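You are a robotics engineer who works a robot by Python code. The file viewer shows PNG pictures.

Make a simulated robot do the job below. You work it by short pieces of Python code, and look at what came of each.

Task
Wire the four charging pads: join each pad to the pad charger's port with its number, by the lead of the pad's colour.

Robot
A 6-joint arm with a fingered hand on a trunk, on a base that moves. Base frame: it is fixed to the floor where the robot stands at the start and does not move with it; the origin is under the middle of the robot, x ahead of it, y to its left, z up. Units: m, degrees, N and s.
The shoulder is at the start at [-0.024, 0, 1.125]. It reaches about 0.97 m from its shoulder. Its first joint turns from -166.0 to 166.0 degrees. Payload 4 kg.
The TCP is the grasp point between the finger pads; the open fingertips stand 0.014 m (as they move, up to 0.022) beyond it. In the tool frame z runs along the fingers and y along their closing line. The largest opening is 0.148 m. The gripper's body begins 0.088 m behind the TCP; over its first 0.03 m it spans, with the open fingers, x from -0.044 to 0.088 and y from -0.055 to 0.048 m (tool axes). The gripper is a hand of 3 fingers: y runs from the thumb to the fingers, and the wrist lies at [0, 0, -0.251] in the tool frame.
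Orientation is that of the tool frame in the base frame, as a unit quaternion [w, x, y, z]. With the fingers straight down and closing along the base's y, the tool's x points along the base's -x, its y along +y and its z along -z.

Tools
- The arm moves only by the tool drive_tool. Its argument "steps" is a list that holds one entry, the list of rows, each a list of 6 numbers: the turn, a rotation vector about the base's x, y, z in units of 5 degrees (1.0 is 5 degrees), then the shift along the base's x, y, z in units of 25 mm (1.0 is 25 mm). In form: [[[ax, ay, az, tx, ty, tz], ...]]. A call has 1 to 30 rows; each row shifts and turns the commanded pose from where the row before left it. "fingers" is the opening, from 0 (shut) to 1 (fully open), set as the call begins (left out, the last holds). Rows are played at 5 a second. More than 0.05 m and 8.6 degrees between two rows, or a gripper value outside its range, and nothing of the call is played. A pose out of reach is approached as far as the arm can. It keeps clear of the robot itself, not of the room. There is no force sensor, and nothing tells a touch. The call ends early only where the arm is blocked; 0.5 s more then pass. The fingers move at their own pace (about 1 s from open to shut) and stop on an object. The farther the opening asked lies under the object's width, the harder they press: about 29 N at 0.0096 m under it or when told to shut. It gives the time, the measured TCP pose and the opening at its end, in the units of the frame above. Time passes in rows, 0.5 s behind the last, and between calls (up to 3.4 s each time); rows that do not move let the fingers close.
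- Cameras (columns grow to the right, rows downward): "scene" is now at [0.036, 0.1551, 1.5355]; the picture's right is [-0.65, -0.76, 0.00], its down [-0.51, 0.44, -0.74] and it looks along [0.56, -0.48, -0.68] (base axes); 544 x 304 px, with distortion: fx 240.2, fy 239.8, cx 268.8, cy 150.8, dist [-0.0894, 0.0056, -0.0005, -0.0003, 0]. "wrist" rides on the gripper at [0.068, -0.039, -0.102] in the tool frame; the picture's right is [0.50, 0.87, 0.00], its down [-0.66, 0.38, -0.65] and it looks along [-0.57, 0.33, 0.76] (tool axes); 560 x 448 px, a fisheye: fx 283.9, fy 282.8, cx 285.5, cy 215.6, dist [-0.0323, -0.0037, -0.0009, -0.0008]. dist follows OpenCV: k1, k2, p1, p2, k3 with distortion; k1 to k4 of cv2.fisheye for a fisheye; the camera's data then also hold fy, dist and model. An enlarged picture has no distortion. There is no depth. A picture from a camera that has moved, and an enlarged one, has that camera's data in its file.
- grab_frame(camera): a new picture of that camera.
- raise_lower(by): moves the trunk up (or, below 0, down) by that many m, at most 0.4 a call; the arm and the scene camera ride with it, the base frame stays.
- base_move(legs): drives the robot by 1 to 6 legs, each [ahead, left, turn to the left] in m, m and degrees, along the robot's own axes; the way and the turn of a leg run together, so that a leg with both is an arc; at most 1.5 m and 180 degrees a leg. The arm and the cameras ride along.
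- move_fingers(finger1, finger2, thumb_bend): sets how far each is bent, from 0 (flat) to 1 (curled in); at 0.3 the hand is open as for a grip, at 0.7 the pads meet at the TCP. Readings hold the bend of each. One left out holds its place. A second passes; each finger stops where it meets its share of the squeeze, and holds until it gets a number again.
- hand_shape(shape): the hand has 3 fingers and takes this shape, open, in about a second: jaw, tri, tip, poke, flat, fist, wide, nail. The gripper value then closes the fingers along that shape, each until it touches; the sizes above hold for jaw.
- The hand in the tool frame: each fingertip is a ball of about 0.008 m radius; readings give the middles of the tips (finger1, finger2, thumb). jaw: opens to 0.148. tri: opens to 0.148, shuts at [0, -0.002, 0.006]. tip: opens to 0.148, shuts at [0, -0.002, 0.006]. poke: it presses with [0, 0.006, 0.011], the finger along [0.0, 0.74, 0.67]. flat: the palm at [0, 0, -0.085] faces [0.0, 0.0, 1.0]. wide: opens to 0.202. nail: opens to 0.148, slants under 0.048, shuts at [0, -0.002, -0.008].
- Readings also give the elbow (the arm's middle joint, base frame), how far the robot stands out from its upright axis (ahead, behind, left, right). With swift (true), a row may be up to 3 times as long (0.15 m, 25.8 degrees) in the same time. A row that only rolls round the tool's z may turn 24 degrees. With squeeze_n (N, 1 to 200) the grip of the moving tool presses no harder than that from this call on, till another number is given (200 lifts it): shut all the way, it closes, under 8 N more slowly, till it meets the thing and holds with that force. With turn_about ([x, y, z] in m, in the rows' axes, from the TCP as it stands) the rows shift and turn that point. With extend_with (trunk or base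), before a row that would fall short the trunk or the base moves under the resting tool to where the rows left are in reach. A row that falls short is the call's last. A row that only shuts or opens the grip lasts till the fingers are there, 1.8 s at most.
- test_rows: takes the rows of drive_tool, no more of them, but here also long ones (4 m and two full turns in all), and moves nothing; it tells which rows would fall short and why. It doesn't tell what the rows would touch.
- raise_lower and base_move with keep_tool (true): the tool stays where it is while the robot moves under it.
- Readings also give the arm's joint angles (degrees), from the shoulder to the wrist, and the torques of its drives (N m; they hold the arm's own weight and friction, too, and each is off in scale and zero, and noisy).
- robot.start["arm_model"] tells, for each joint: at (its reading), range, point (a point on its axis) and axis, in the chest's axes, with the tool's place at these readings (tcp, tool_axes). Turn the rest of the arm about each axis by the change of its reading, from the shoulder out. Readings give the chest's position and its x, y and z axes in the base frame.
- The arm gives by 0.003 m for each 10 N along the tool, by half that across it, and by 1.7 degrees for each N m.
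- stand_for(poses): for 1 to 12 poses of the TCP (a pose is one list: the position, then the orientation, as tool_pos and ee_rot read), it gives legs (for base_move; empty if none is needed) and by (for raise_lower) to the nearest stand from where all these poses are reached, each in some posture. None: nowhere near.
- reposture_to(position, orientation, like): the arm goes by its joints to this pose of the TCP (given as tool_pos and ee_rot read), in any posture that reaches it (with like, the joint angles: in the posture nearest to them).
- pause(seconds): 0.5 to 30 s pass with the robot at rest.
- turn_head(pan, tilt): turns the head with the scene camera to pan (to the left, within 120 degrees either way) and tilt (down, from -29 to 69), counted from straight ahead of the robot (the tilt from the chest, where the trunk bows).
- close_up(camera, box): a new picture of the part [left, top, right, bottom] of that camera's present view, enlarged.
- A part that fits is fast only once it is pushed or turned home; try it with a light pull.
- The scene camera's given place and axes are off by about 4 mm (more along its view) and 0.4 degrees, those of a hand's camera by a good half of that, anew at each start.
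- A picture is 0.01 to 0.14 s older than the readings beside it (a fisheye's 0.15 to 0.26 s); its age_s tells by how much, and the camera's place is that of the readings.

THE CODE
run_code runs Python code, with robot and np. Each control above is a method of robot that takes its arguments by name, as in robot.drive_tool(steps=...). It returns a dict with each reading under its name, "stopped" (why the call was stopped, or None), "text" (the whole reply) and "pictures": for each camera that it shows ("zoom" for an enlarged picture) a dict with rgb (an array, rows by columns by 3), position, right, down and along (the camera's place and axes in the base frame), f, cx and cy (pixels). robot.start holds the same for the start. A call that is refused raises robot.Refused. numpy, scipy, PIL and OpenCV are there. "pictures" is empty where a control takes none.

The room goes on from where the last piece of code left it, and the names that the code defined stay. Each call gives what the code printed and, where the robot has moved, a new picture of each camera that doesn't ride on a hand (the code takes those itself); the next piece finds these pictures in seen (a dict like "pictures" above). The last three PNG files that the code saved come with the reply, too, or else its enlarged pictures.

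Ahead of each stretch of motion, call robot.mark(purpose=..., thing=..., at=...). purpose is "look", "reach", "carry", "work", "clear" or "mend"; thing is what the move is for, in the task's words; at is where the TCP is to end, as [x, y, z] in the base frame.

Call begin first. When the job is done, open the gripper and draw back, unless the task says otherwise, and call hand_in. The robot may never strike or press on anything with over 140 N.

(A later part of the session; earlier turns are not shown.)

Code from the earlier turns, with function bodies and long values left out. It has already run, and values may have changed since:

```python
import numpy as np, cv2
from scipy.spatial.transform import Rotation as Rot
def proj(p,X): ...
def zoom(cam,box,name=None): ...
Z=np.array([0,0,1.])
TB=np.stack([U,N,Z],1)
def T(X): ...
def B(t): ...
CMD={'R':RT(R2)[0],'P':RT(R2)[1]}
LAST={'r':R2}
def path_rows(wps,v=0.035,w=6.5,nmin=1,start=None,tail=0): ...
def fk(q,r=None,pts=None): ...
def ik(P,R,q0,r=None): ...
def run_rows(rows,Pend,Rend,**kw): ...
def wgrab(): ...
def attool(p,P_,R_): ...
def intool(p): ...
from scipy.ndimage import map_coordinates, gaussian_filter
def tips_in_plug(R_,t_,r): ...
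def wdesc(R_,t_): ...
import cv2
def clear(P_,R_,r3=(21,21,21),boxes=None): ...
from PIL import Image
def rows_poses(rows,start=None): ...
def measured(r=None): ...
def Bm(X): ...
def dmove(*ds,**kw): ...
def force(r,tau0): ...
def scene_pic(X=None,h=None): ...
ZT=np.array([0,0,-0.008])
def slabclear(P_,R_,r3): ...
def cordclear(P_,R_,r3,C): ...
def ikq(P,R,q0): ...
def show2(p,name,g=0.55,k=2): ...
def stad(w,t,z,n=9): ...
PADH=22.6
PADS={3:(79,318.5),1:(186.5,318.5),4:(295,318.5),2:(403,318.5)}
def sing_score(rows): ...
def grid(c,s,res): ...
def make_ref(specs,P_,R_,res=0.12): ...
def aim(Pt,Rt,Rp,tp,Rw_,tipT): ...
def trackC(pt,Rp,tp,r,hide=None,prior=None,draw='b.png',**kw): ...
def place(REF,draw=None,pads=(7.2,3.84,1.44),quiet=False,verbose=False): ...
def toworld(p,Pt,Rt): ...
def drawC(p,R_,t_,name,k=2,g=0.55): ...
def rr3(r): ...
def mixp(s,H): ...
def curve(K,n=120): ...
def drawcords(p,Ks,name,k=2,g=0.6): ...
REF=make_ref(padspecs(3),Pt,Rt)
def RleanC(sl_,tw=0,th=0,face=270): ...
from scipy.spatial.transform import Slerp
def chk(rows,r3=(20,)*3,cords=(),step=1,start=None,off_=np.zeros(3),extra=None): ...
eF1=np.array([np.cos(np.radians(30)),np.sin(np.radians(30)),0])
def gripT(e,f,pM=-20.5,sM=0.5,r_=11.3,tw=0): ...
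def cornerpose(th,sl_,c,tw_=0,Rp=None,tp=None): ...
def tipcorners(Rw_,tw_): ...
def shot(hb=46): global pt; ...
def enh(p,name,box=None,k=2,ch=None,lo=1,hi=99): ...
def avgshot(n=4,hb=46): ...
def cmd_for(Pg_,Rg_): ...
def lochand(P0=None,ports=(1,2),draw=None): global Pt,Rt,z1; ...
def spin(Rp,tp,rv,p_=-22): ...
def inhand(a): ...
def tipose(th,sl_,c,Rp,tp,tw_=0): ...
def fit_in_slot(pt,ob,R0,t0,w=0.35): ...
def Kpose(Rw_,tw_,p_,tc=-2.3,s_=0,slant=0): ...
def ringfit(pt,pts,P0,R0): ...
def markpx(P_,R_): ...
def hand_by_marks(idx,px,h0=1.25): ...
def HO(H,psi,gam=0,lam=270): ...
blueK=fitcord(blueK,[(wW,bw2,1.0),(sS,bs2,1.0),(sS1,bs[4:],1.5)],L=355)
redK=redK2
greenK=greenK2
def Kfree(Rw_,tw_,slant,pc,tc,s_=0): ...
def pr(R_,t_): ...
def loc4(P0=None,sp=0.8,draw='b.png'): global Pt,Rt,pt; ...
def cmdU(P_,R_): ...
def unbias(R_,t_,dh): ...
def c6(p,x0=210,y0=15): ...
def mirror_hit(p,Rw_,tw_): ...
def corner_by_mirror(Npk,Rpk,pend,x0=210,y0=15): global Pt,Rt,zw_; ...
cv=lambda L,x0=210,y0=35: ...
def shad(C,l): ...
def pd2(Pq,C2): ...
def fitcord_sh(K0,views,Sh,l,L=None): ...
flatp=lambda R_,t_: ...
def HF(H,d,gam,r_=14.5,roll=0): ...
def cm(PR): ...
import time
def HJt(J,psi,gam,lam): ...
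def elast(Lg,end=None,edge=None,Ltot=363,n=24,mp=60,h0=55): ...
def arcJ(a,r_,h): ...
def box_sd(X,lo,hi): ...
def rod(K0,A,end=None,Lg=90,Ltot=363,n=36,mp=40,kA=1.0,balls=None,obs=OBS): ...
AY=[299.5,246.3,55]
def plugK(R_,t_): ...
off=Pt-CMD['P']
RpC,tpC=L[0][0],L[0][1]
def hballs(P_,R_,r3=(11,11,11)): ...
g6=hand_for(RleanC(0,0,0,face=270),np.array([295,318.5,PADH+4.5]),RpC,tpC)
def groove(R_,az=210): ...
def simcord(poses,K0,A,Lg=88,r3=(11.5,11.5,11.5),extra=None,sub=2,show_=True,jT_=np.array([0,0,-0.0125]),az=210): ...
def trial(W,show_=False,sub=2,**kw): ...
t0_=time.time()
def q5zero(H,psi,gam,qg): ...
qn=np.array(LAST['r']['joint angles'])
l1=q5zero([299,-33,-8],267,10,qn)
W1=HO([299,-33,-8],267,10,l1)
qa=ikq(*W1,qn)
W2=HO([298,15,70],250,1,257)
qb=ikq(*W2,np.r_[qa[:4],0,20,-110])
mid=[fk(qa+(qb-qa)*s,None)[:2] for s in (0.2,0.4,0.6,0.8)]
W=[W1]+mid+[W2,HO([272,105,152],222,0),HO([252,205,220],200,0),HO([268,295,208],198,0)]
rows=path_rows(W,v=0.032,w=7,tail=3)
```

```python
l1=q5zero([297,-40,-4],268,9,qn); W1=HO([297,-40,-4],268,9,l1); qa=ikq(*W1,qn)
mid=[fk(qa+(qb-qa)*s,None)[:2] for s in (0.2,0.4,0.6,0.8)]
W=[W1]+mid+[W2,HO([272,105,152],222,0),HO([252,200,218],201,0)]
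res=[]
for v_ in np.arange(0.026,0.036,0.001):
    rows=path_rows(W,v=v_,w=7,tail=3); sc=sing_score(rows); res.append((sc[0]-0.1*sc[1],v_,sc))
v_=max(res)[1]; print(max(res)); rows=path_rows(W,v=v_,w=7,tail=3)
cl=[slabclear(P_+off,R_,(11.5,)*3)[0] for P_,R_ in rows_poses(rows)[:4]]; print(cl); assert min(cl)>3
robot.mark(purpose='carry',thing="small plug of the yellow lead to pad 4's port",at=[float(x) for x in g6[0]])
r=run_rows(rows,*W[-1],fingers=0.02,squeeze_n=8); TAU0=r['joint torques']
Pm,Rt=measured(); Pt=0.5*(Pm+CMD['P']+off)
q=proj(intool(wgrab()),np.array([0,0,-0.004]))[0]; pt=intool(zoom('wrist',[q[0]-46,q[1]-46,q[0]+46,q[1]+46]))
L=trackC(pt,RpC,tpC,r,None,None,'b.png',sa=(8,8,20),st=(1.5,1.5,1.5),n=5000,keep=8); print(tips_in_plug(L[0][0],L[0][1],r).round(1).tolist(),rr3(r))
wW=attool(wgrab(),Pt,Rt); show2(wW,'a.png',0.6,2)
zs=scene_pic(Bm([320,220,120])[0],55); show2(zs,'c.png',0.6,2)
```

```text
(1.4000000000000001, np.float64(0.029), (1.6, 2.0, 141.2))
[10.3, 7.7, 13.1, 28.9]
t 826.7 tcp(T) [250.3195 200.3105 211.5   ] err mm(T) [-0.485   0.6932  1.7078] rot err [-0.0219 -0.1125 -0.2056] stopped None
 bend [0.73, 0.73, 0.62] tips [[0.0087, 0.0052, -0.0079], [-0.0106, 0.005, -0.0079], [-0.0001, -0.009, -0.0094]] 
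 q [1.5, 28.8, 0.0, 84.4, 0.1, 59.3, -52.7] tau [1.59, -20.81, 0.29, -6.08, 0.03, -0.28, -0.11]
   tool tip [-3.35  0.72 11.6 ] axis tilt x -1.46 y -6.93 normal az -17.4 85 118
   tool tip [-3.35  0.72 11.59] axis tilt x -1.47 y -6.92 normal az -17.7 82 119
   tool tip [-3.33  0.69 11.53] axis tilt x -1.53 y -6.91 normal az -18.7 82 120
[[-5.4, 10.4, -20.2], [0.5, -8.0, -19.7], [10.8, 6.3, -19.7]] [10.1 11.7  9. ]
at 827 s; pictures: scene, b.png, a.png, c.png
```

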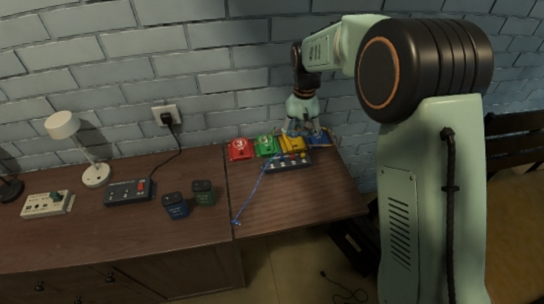

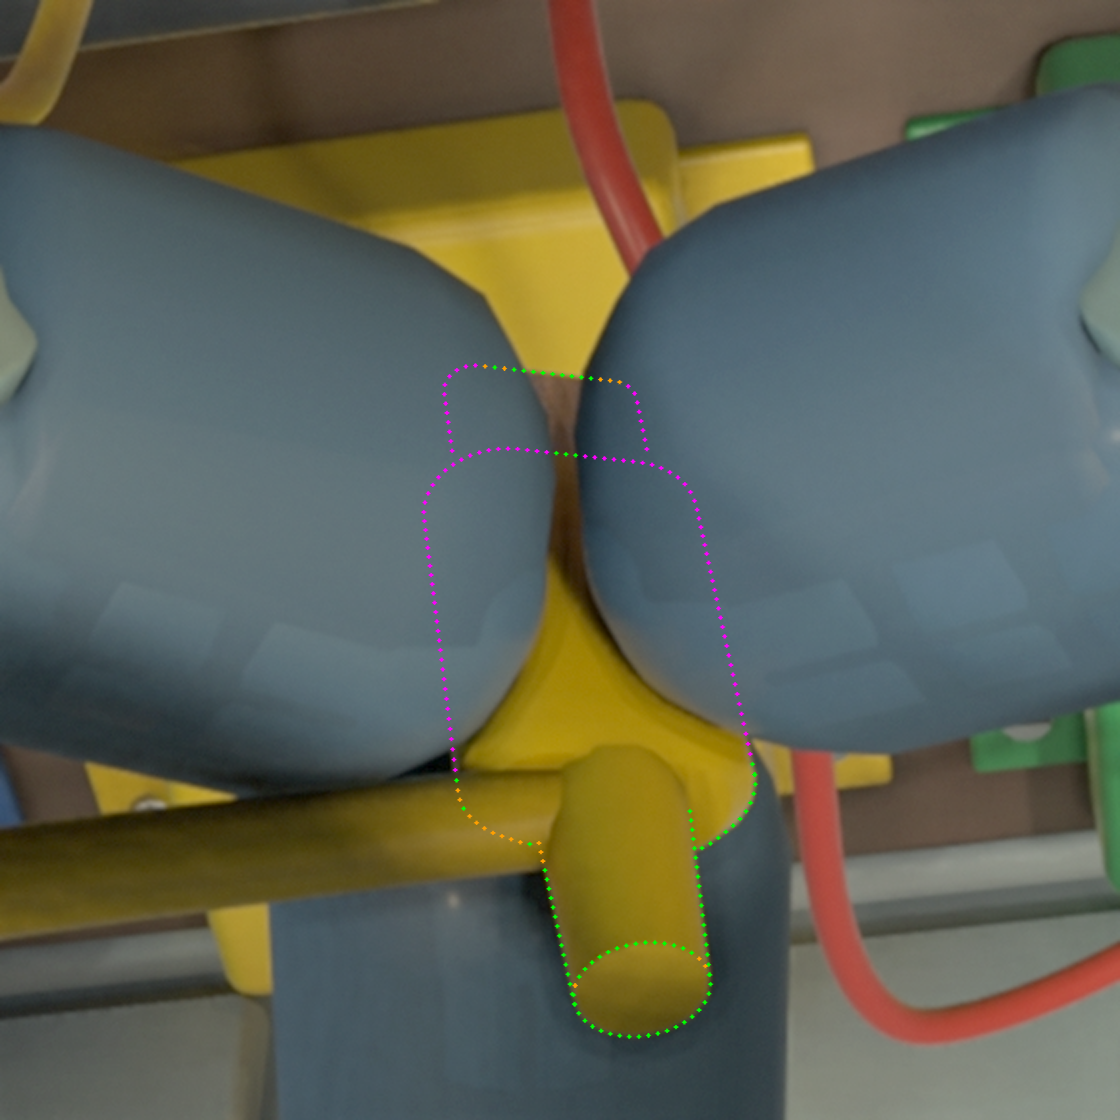

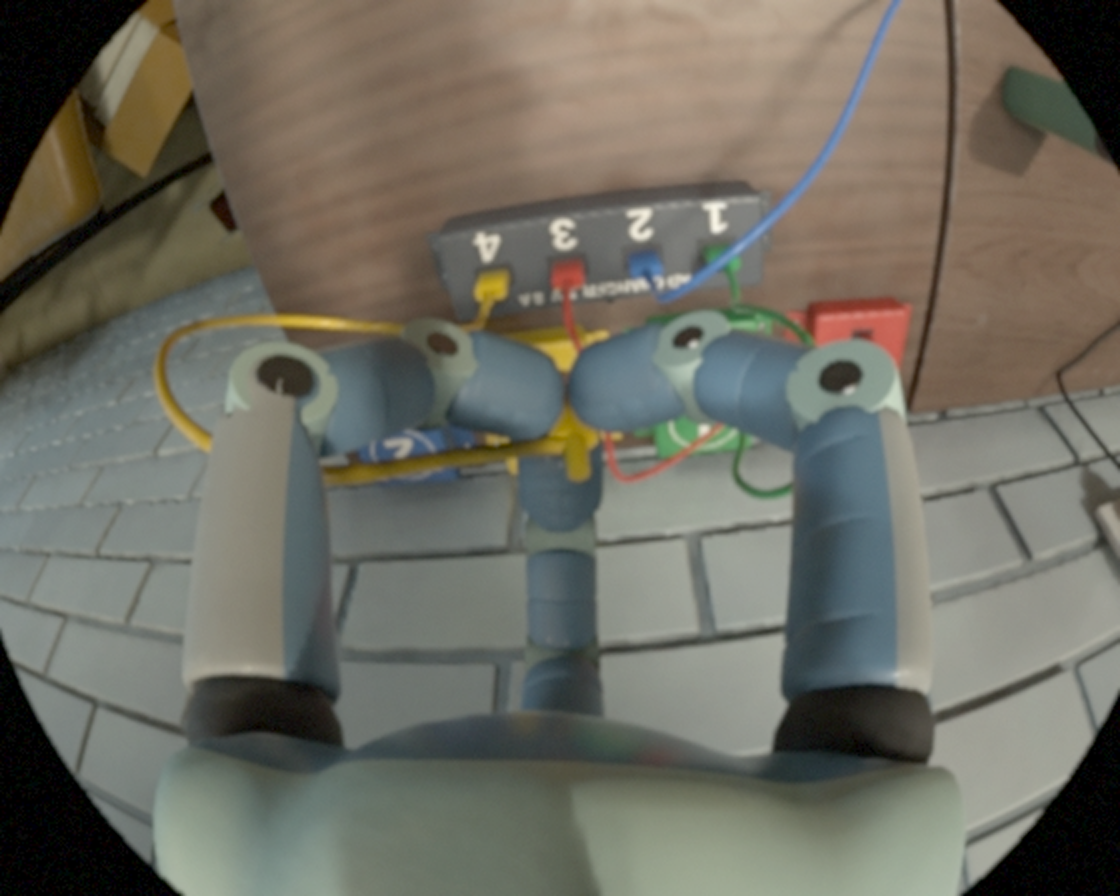

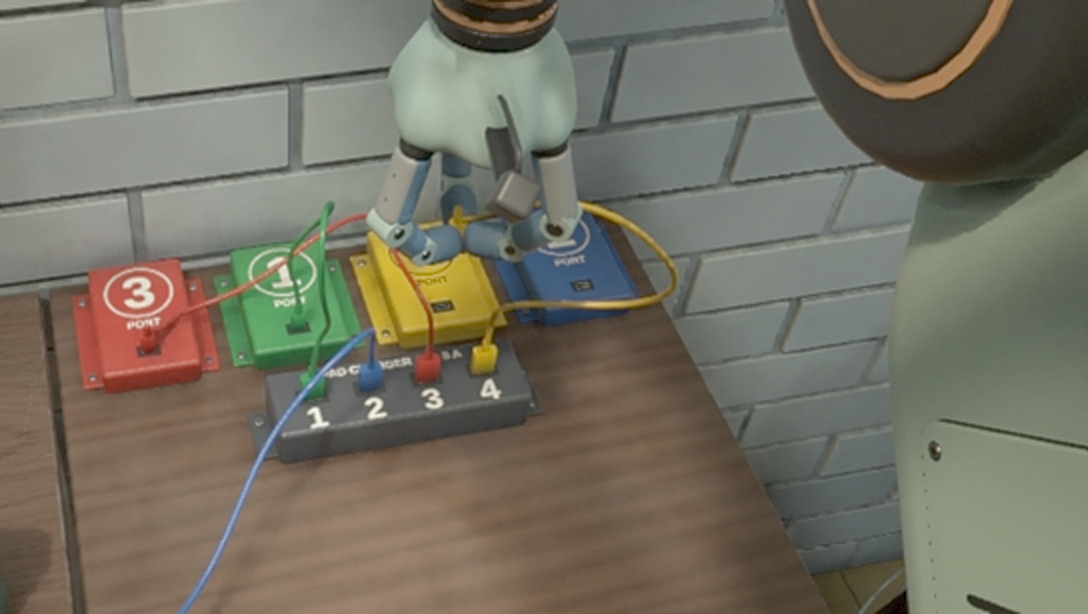

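```python
RpC,tpC=L[0][0],L[0][1]
W=[HO([268,292,205],198,0),HO([298,318,135],204,1,340),HO([310,317,82],212,4,340)]
rows=path_rows(W,v=0.028,w=6,tail=3); chk(rows,(11.5,)*3,[redK,greenK],off_=off)
r=run_rows(rows,*W[-1]); TAU0=r['joint torques']
Pm,Rt=measured(); Pt=0.5*(Pm+CMD['P']+off)
q=proj(intool(wgrab()),np.array([0,0,-0.004]))[0]; pt=intool(zoom('wrist',[q[0]-46,q[1]-46,q[0]+46,q[1]+46]))
L=trackC(pt,RpC,tpC,r,None,None,'b.png',sa=(6,6,10),st=(1.5,1.5,1.5),n=5000,keep=8); print(tips_in_plug(L[0][0],L[0][1],r).round(1).tolist(),rr3(r))
wW=attool(wgrab(),Pt,Rt); drawcords(wW,[redK],'a.png',g=0.7)
zs=scene_pic(Bm([330,290,60])[0],40); show2(zs,'c.png',0.6,2)
```

```text
[254. 210. 217.] {'table': 207.9} [(114.0, 19), (42.5, 5)] [  2.  30.   0.  82.   0.  60. -53.] 
[258. 233. 213.] {'table': 204.7} [(104.6, 19), (35.2, 5)] [  2.  34.   0.  76.   0.  63. -52.] 
[262. 259. 210.] {'table': 201.0} [(97.8, 19), (32.1, 5)] [  2.  38.   0.  68.   0.  66. -52.] 
[268. 283. 203.] {'table': 194.7} [(90.3, 0), (33.6, 5)] [  3.  43.   0.  60.   0.  69. -52.] 
[276. 298. 187.] {'table': 178.5} [(75.8, 0), (33.8, 12)] [  4.  47.   0.  55.   1.  70. -54.] 
[286. 307. 164.] {'table': 155.4} [(57.5, 0), (32.1, 12)] [  4.  51.   0.  52.   1.  70. -56.] 
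[295. 315. 140.] {'table': 131.7} [(38.3, 5), (37.1, 12)] [  5.  54.   0.  50.   2.  69. -60.] 
[302. 318. 115.] {'table': 106.4} [(22.2, 5), (45.9, 12)] [  6.  56.   0.  49.   3.  67. -65.] 
[308. 317.  92.] {'table': 83.2} [(18.3, 8), (57.5, 12)] [  7.  58.   0.  50.   5.  64. -70.] 
[310. 317.  82.] {'table': 72.6} [(13.6, 12), (64.0, 12)] [  8.  59.   0.  50.   6.  63. -72.] 
rows 13 bad 0
t 829.5 tcp(T) [310.2453 318.286   74.5   ] err mm(T) [1.9652 1.4779 0.6883] rot err [ 0.1179 -0.2166 -0.1845] stopped None
 bend [0.73, 0.73, 0.62] tips [[0.0087, 0.0052, -0.0079], [-0.0106, 0.005, -0.0079], [-0.0001, -0.009, -0.0094]] 
 q [7.4, 58.8, 0.0, 49.6, 5.4, 63.0, -71.7] tau [1.32, -26.64, -0.09, -6.36, 0.04, -0.25, -0.07]
   tool tip [-3.5   0.69 11.72] axis tilt x -1.69 y -7.84 normal az -13.9 81 118
   tool tip [-3.49  0.7  11.72] axis tilt x -1.69 y -7.83 normal az -13.9 81 118
   tool tip [-3.4   0.62 11.54] axis tilt x -1.81 y -7.80 normal az -15.3 79 115
[[-4.5, 10.8, -20.4], [0.3, -7.8, -19.8], [11.5, 5.7, -19.7]] [10.1 11.7  9. ]
at 830 s; pictures: scene, b.png, a.png, c.png
```

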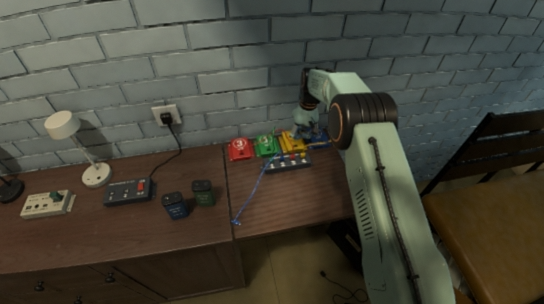

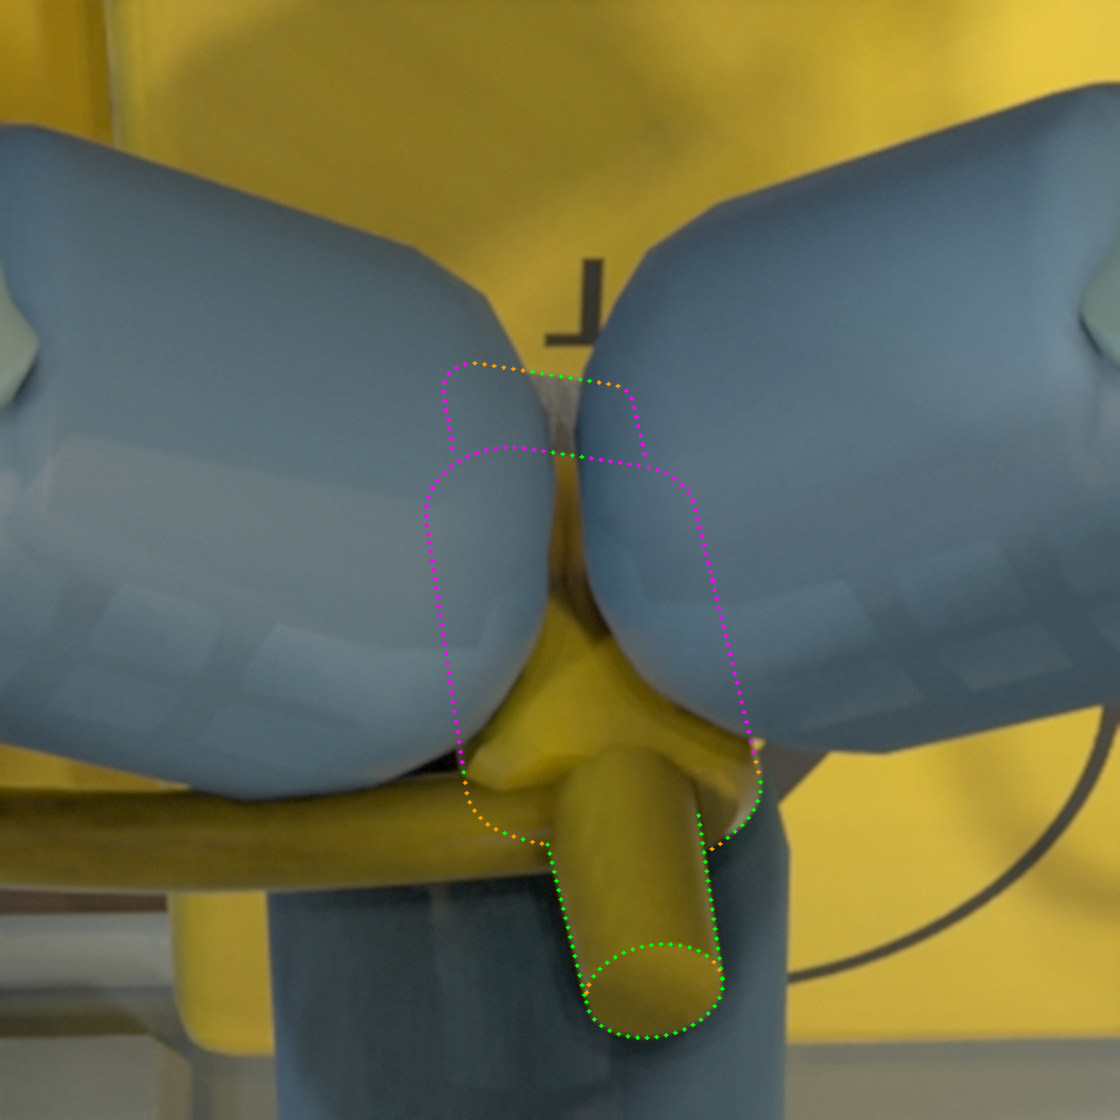

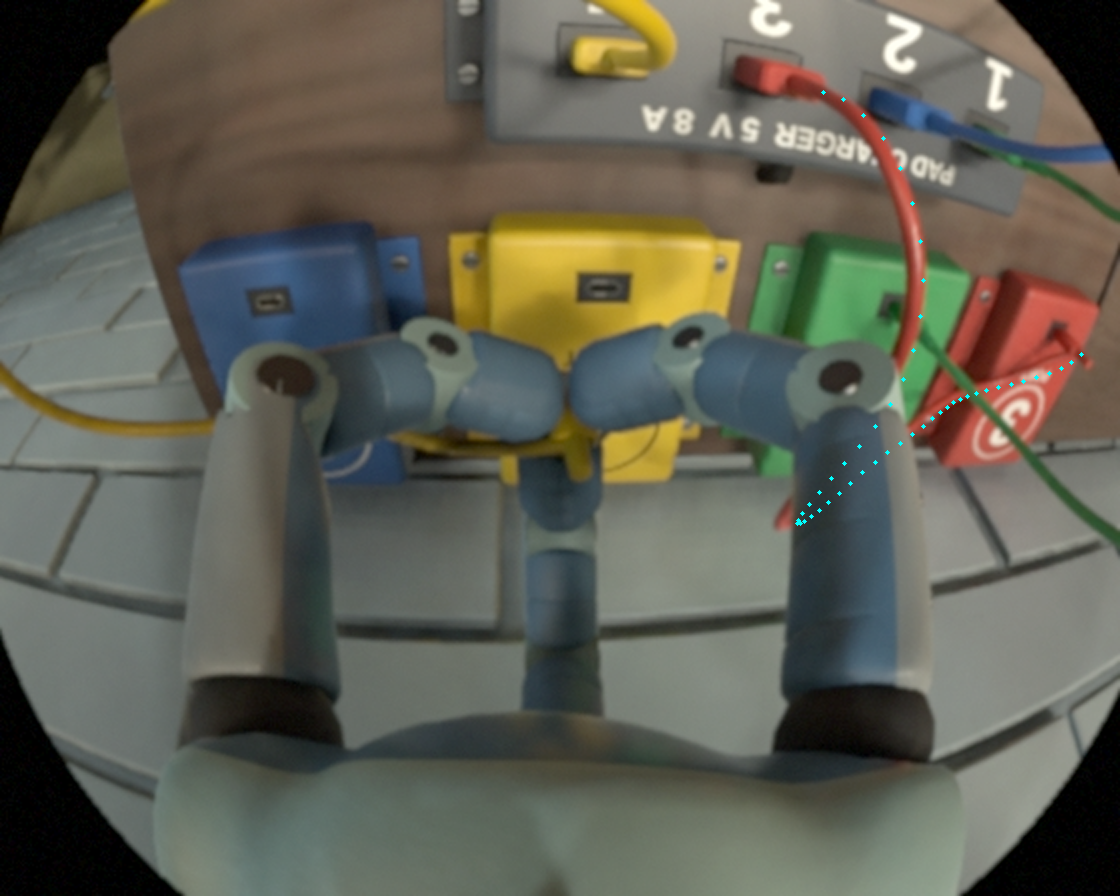

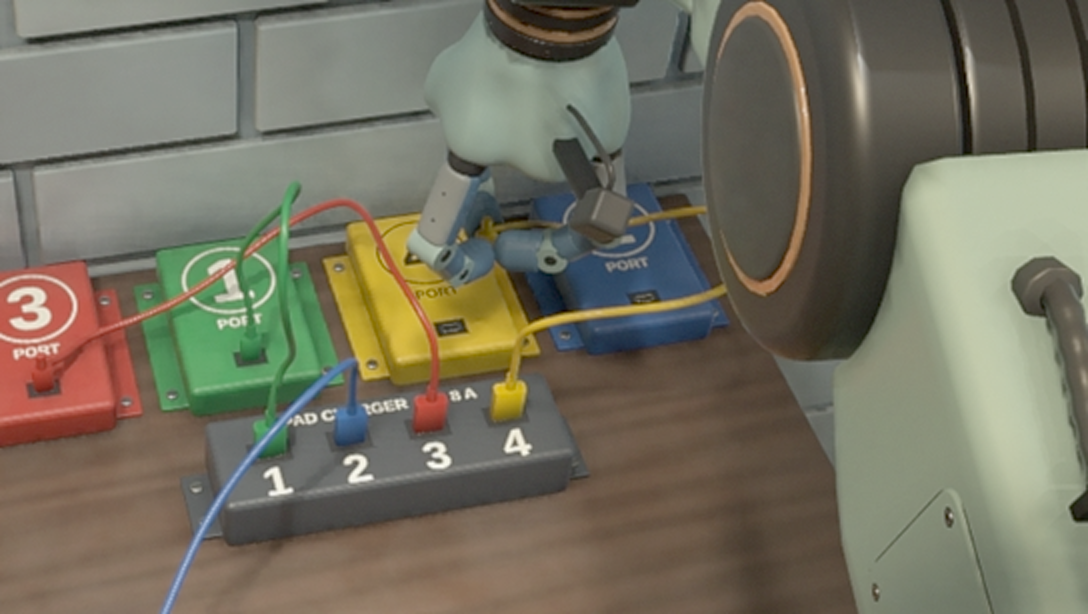

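```python
RpC,tpC=L[0][0],L[0][1]
def rect_tile(c,s,res,P_,R_,n=3,g=0.6):
    wf=wgrab(); X,sh=grid(c,s,res); q0=proj(attool(wf,P_,R_),Bm(c)[0])[0]; acc=0
    hb=max(23,np.abs(proj(attool(wf,P_,R_),X[::7])-q0).max()+2)
    for i in range(n):
        pz=zoom('wrist',[q0[0]-hb,q0[1]-hb,q0[0]+hb,q0[1]+hb]); q=proj(attool(pz,P_,R_),X)
        acc=acc+np.stack([map_coordinates(pz['rgb'][...,k].astype(np.float32),[q[:,1],q[:,0]],order=1,mode='nearest') for k in range(3)],1)
    I=(acc/n).reshape(*sh,3)[::-1]; return np.ascontiguousarray((255*np.clip(I/np.percentile(I.max(2),99.5),0,1)**g).astype(np.uint8))
def port_tile(port,P_,R_,s=(11,8),res=0.02,n=3,wire=True):
    I=rect_tile(np.r_[PADS[port],PADH],s,res,P_,R_,n)
    if wire:
      for L_ in [np.array([[a*8.5,b*5.6,0] for a,b in ((1,1),(-1,1),(-1,-1),(1,-1))]),stad(5.4,2.22,0),stad(4.47,1.4,0)]:
        cv2.polylines(I,[np.round(np.c_[(L_[:,0]+s[0])/res,(s[1]-L_[:,1])/res]*16).astype(np.int32)],True,(0,255,255),1,cv2.LINE_AA,4)
    return I
Image.fromarray(port_tile(4,Pt,Rt)).save('a.png')
tl=[rect_tile(np.array(c),(6,6),0.035,Pt,Rt) for c in ((295-41.8,317.45,3.7),(295+41.8,317.45,3.7),(185.6+41.8,317.65,3.7),(403-41.8,317.45,3.7))]
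for I in tl: cv2.drawMarker(I,(171,171),(255,0,0),0,20,1)
Image.fromarray(np.vstack([np.hstack(tl[:2]),np.hstack(tl[2:])])).save('b.png')
Image.fromarray(port_tile(2,Pt,Rt)).save('c.png')
print(((Pt-CMD['P'])@TB*1000).round(2),((Pm-CMD['P'])@TB*1000).round(2))
```

```text
[1.58 0.93 0.45] [1.97 1.48 0.69]
at 830 s; pictures: a.png, b.png, c.png
```

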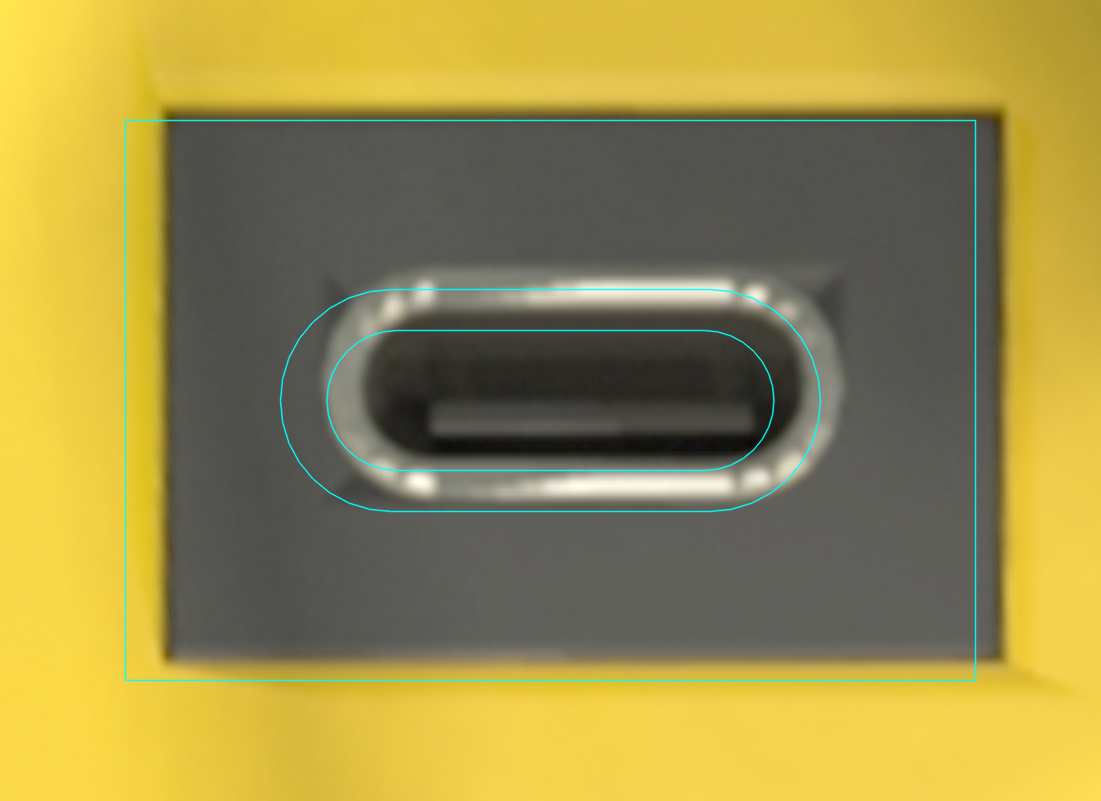

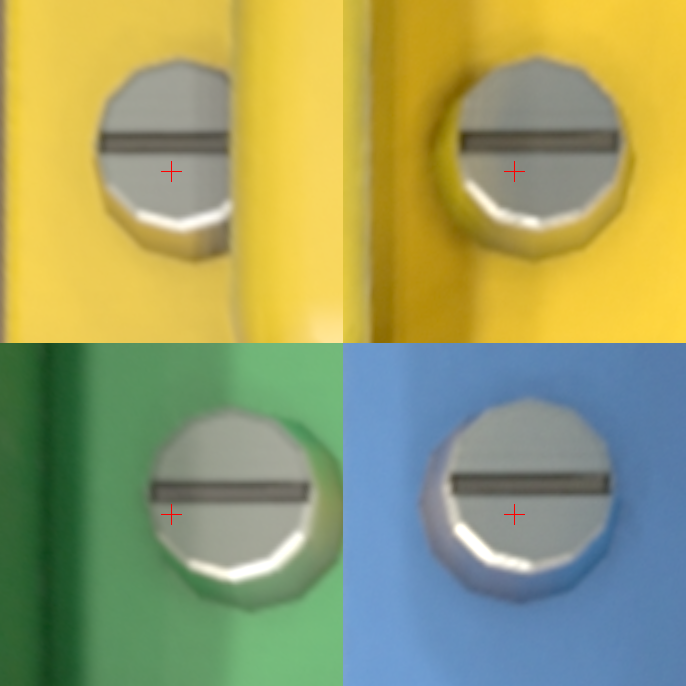

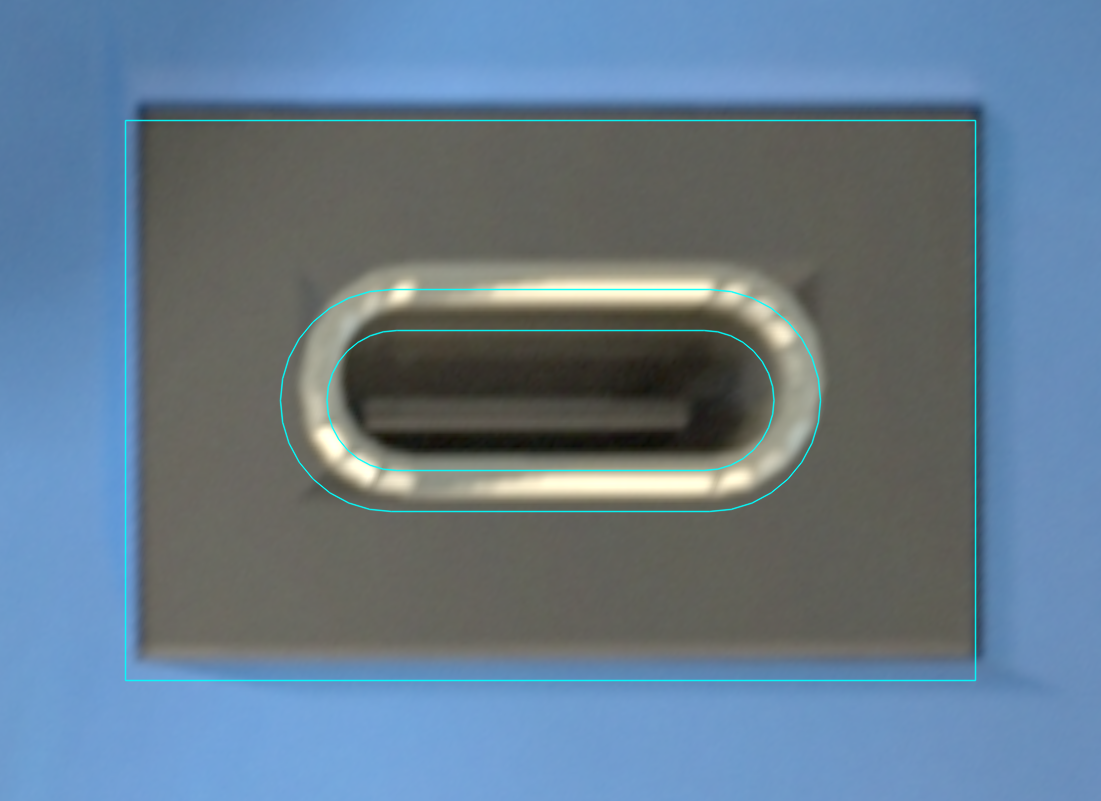

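```python
PADS[4]=(295.67,318.82); PADS[2]=(403.2,318.85)
u4,n4=PADS[4]
specs4=[('port',(u4,n4-1.0,PADH),(10.2,6.6)),('scrL',(253.5,318.4,3.7),(4.8,4.8)),('scrR',(337.7,318.4,3.7),(4.8,4.8)),('p2',(403.2,318.85,PADH),(10.2,7.2)),('scr2',(361.8,318.5,3.7),(4.8,4.8)),('scr1',(229.5,318.4,3.7),(4.8,4.8)),('t8',(303,263,34),(9.6,5.4)),('t5',(283,263,34),(9.6,5.4))]
REF3=REF; REF=REF4=make_ref(specs4,Pt,Rt); print([p['nm'] for p in REF['p']])
Pt,Rt=place(REF,'a.png')
camT_=intool(pt)['position']
def unb(Rp,tp,k=1.3):
    m=tp-Rp[:,2]*0.02; d=camT_-m; return Rp,tp+d/np.linalg.norm(d)*k/1000
Ru,tu=unb(RpC,tpC)
Rv=RleanC(0,0,0,face=270); print((Rt@RpC)[:,1]@TB)
g=aim(Pt,Rt,Ru,tu,Rv,np.array([u4,n4,PADH+4.0])); off=Pt-CMD['P']
print((g[1]@eF1)@TB,(g[1][:,2]@TB).round(3))
sl=Slerp([0,1],Rot.from_matrix([CMD['R'],g[1]])); H1=T(CMD['P']+CMD['R']@ZT)*1000; Hg=T(g[0]+g[1]@ZT)*1000
wps=[mixp(0.7,Hg+[7,0,9]),g]; rows=path_rows(wps,v=0.010,w=5,tail=3); chk(rows,(11,)*3,[redK,greenK],off_=off)
print(cordclear(g[0]+off-Z*0.0115,g[1],(11,)*3,curve(redK)),clear(g[0]+off-Z*0.0115,g[1],(11,)*3),cordclear(g[0]+off-Z*0.0115,g[1],(11,)*3,curve(np.array([AY,[299.5,246.3,65],[303,245,85],[315,242,100],[345,238,105]]))))
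```

```text
['port', 'scrL', 'scrR', 'p2', 'scr2', 'scr1', 't8', 't5']
place: true-read [-0.41 -0.64 -0.32] true-cmd [1.56 0.84 0.36] rot [ 0.09 -0.02  0.01] sd [0.09 0.11 0.13]
    [('port', 0.97, [-0.02, 0.02]), ('scrL', 0.98, [0.08, -0.07]), ('scrR', 0.98, [0.01, -0.03]), ('p2', 0.99, [-0.04, -0.0]), ('scr2', 0.99, [0.02, -0.02]), ('scr1', 0.95, [0.0, 0.02]), ('t5', 0.99, [0.02, -0.03])]
[-0.2473 -0.9689 -0.0077]
[-0.6837 -0.723   0.0991] [-0.143 -0.001 -0.99 ]
[310. 317.  79.] {'table': 69.3} [(12.4, 12), (65.8, 15)] [  8.  59.   0.  50.   6.  63. -74.] 
[308. 317.  71.] {'table': 61.6} [(9.4, 12), (68.0, 16)] [  8.  60.   0.  50.   7.  63. -77.] 
[307. 316.  63.] {'table': 52.8} [(8.2, 12), (70.8, 16)] [  8.  61.   0.  49.   8.  63. -81.] 
[304. 316.  54.] {'table': 44.5} [(8.7, 12), (72.7, 17)] [  8.  62.   0.  48.   9.  63. -84.] 
[300. 316.  48.] {'table': 37.9} [(9.6, 12), (73.2, 17)] [  8.  63.   0.  47.  10.  64. -88.] 
[298. 316.  45.] {'pad4': (12.5, 38), 'table': 35.1} [(9.8, 14), (73.0, 18)] [  8.  63.   0.  47.  10.  64. -89.] 
rows 9 bad 0
(12.6, 15) {'pad4': (1.0, 38), 'table': 23.6} (1.5, 61)
at 830 s; pictures: a.png
```

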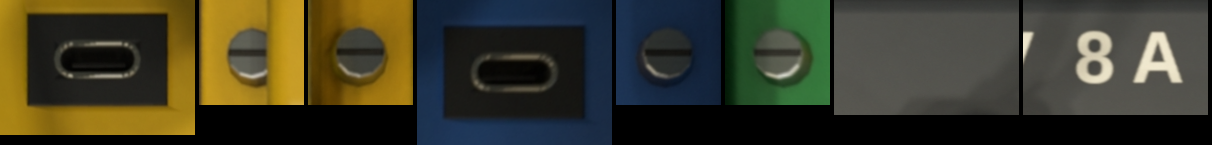

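```python
REF['p']=[p for p in REF['p'] if p['nm']!='t8']
r=run_rows(rows,*g); TAU0=r['joint torques']
def lookY(port,fit=True,sa=(3,3,5),st=(0.7,0.7,0.7)):
    global Pt,Rt,pt,RpC,tpC,off,Ru,tu
    r=LAST['r']; Pt,Rt=place(REF); off=Pt-CMD['P']
    q=proj(intool(wgrab()),np.array([0,0,-0.004]))[0]; pt=intool(zoom('wrist',[q[0]-46,q[1]-46,q[0]+46,q[1]+46]))
    if fit:
        L=trackC(pt,RpC,tpC,r,None,None,'b.png',sa=sa,st=st,n=3000,keep=6); RpC,tpC=L[0][:2]
    else: drawC(pt,RpC,tpC,'b.png')
    Ru,tu=unb(RpC,tpC); print(tips_in_plug(Ru,tu,r).round(1).tolist(),rr3(r),'force',(force(r,TAU0)@TB).round(1))
    print('tip-port',(T(Pt+Rt@tu)*1000-np.r_[PADS[port],PADH]).round(2),wdesc(Rt@Ru,Pt+Rt@tu)[25:])
    I=port_tile(port,Pt,Rt,s=(7,6.5),res=0.014,n=4); Image.fromarray(I).save('a.png')
lookY(4)
show2(wgrab(),'c.png',0.7,2)
```

```text
t 831.4 tcp(T) [297.1116 316.7803  36.9   ] err mm(T) [ 1.903   1.5913 -0.0151] rot err [ 0.1387 -0.1644 -0.2568] stopped None
 bend [0.73, 0.73, 0.62] tips [[0.0087, 0.0052, -0.0079], [-0.0106, 0.005, -0.0079], [-0.0001, -0.009, -0.0094]] 
 q [7.8, 63.7, 0.0, 46.1, 10.0, 64.2, -88.5] tau [1.58, -26.72, 0.25, -6.59, 0.05, -0.18, -0.06]
place: true-read [ 0.44 -1.06  0.76] true-cmd [2.35 0.53 0.74] rot [-0.17 -0.13  0.16] sd [0.1  0.1  0.19]
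    [('port', 0.73, [0.03, -0.02]), ('scrR', 0.93, [0.03, 0.03]), ('p2', 0.95, [-0.03, -0.06]), ('scr2', 0.93, [-0.01, 0.07]), ('t5', 0.99, [-0.01, -0.01])]
   tool tip [-3.92  0.97 12.59] axis tilt x -1.18 y -8.28 normal az -12.8 86 118
   tool tip [-3.93  0.97 12.61] axis tilt x -1.18 y -8.28 normal az -12.7 85 118
   tool tip [-3.93  0.99 12.62] axis tilt x -1.16 y -8.27 normal az -12.4 85 118
[[-4.3, 10.8, -20.2], [0.2, -8.0, -19.8], [11.6, 5.4, -19.5]] [10.1 11.7  9. ] force [0. 0. 0.]
tip-port [0.53 0.11 3.52] ] axis [ 0.007 -0.015 -1.   ] (yaw -64.3) top [-0.016 -1.     0.015]
at 831 s; pictures: scene, b.png, a.png, c.png
```

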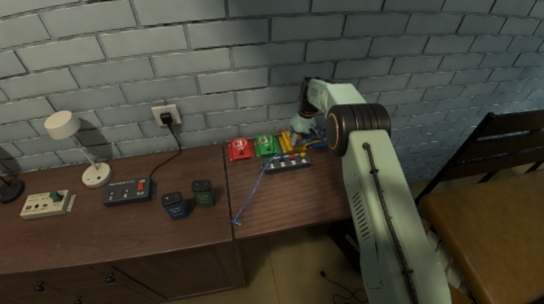

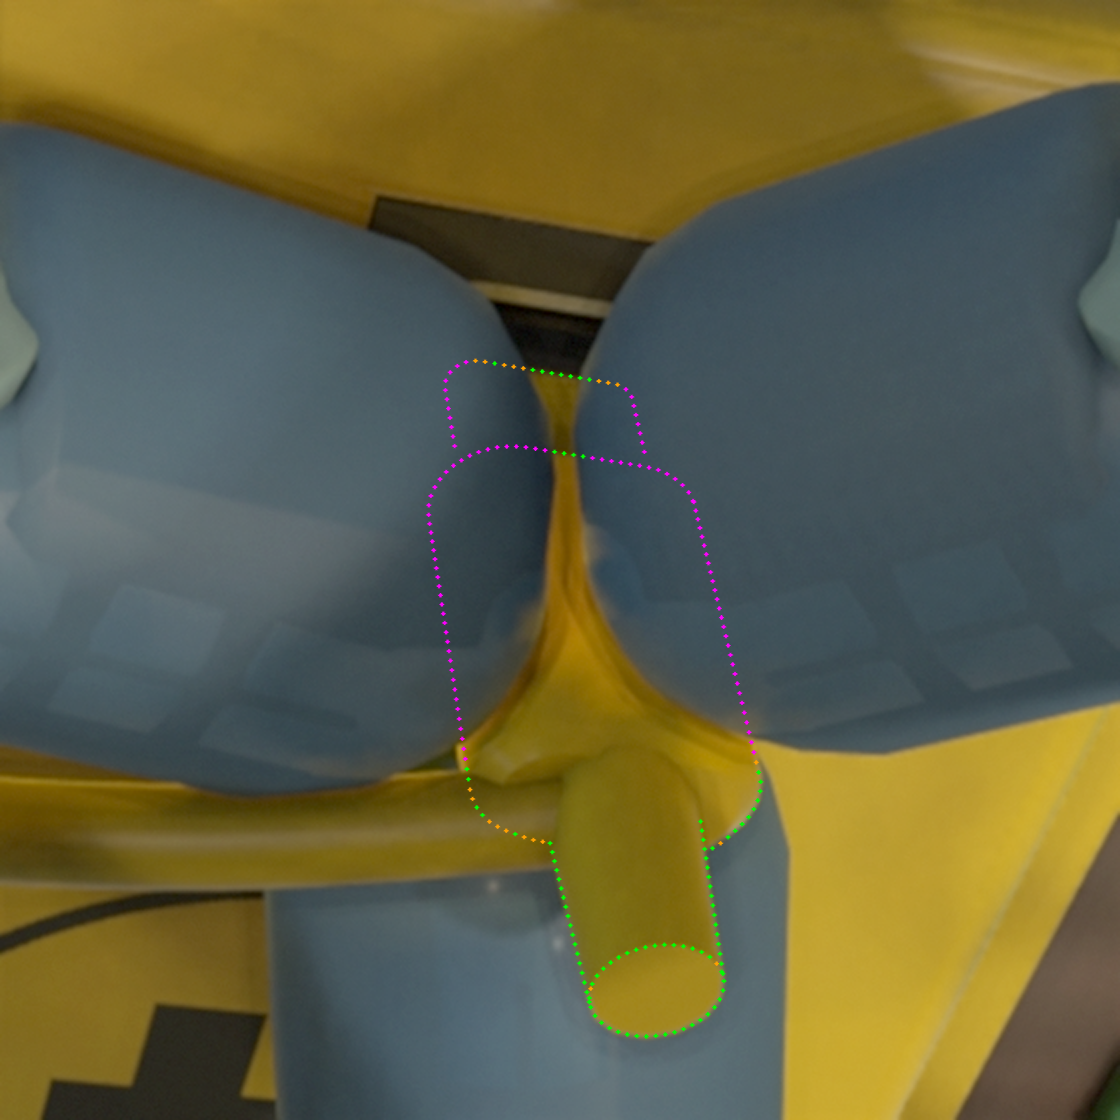

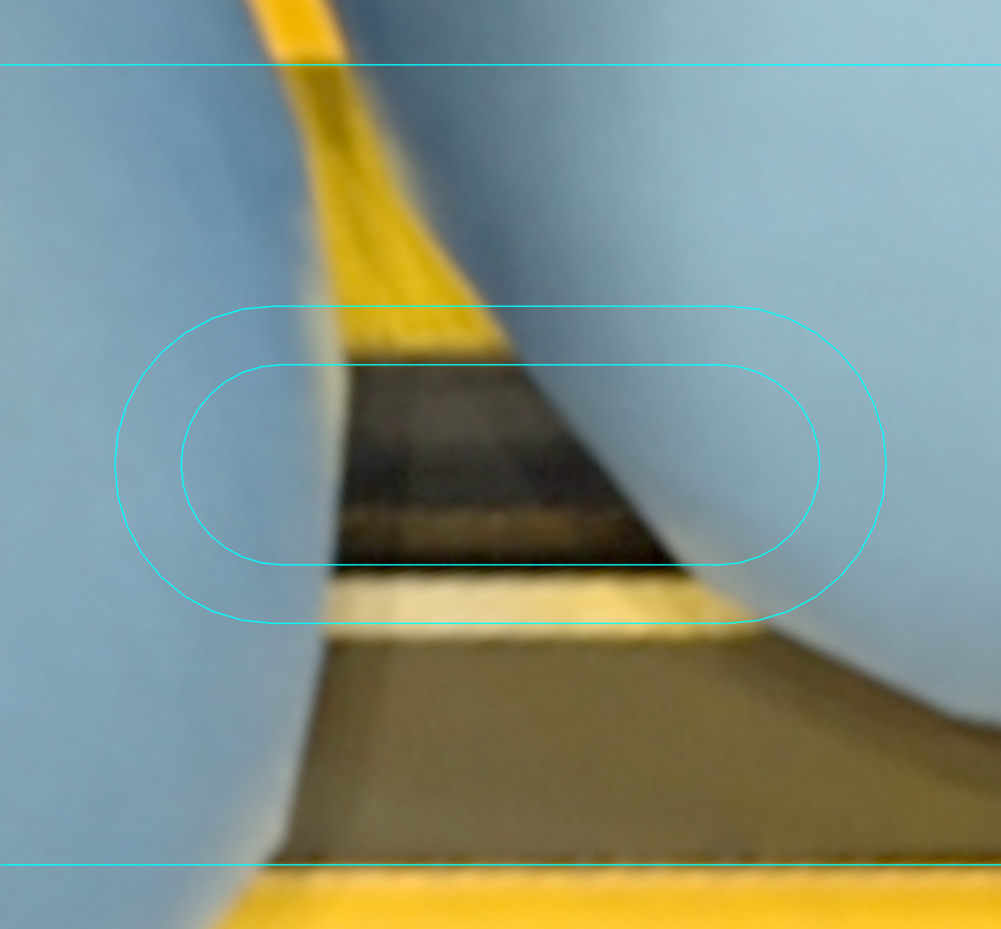

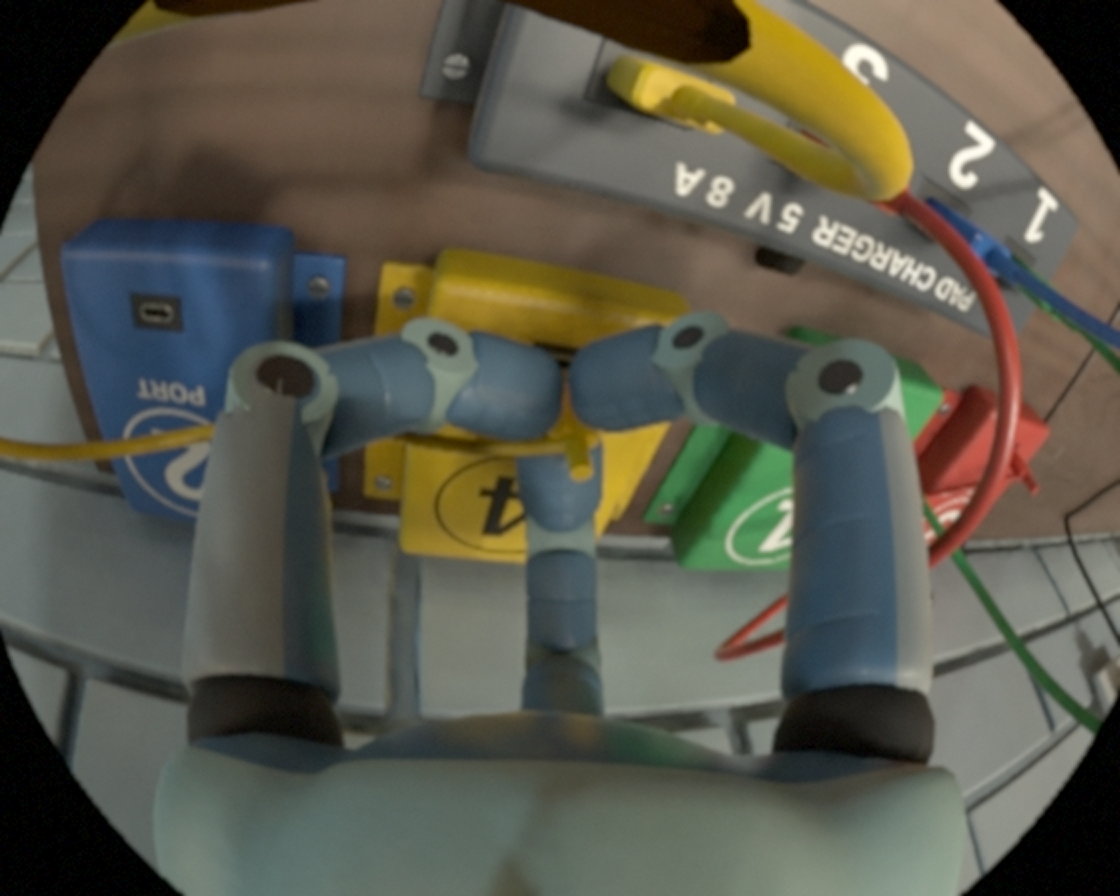

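```python
robot.mark(purpose='work',thing="small plug of the yellow lead into pad 4's port",at=[float(x) for x in CMD['P']-Z*0.012])
r=dmove([-0.7,0.9,-1.3],[0,0,-1.2],tail=3)
lookY(4); print(T(toworld(pt,Pt,Rt)['position'])*1000)
```

```text
t 832.5 tcp(T) [294.6435 318.0126  34.9   ] err mm(T) [0.1349 1.9235 0.4849] rot err [ 0.1387 -0.1644 -0.2568] stopped None
 bend [0.73, 0.73, 0.62] tips [[0.0087, 0.0052, -0.0079], [-0.0106, 0.005, -0.0079], [-0.0001, -0.009, -0.0094]] 
 q [7.8, 64.3, 0.0, 45.3, 9.9, 64.3, -88.3] tau [1.69, -26.76, 0.68, -6.8, 0.08, -0.12, -0.1]
place: true-read [ 1.91 -1.13  0.2 ] true-cmd [2.05 0.79 0.69] rot [-0.2  -0.14  0.11] sd [0.1 0.1 0.2]
    [('port', 0.68, [0.05, -0.02]), ('scrR', 0.92, [0.01, 0.03]), ('p2', 0.95, [-0.03, -0.06]), ('scr2', 0.94, [-0.01, 0.07]), ('t5', 0.99, [-0.01, -0.02])]
   tool tip [-1.16 -1.13 11.52] axis tilt x 2.24 y -11.08 normal az -10.5 60 126
   tool tip [-0.28 -0.66 10.47] axis tilt x 2.26 y -9.24 normal az -12.1 53 127
   tool tip [-0.71  0.13 11.5 ] axis tilt x 3.03 y -8.78 normal az -12.6 51 128
[[-4.9, 9.1, -19.0], [-1.0, -9.8, -19.7], [10.7, 3.2, -18.1]] [10.1 11.7  9. ] force [-0.2 -0.1 -0.6]
tip-port [ 1.04 -1.9   1.85] ] axis [ 0.041 -0.085 -0.996] (yaw -64.4) top [-0.047 -0.995  0.083]
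[330.7109 242.8771 133.6769]
at 833 s; pictures: scene, b.png, a.png
```

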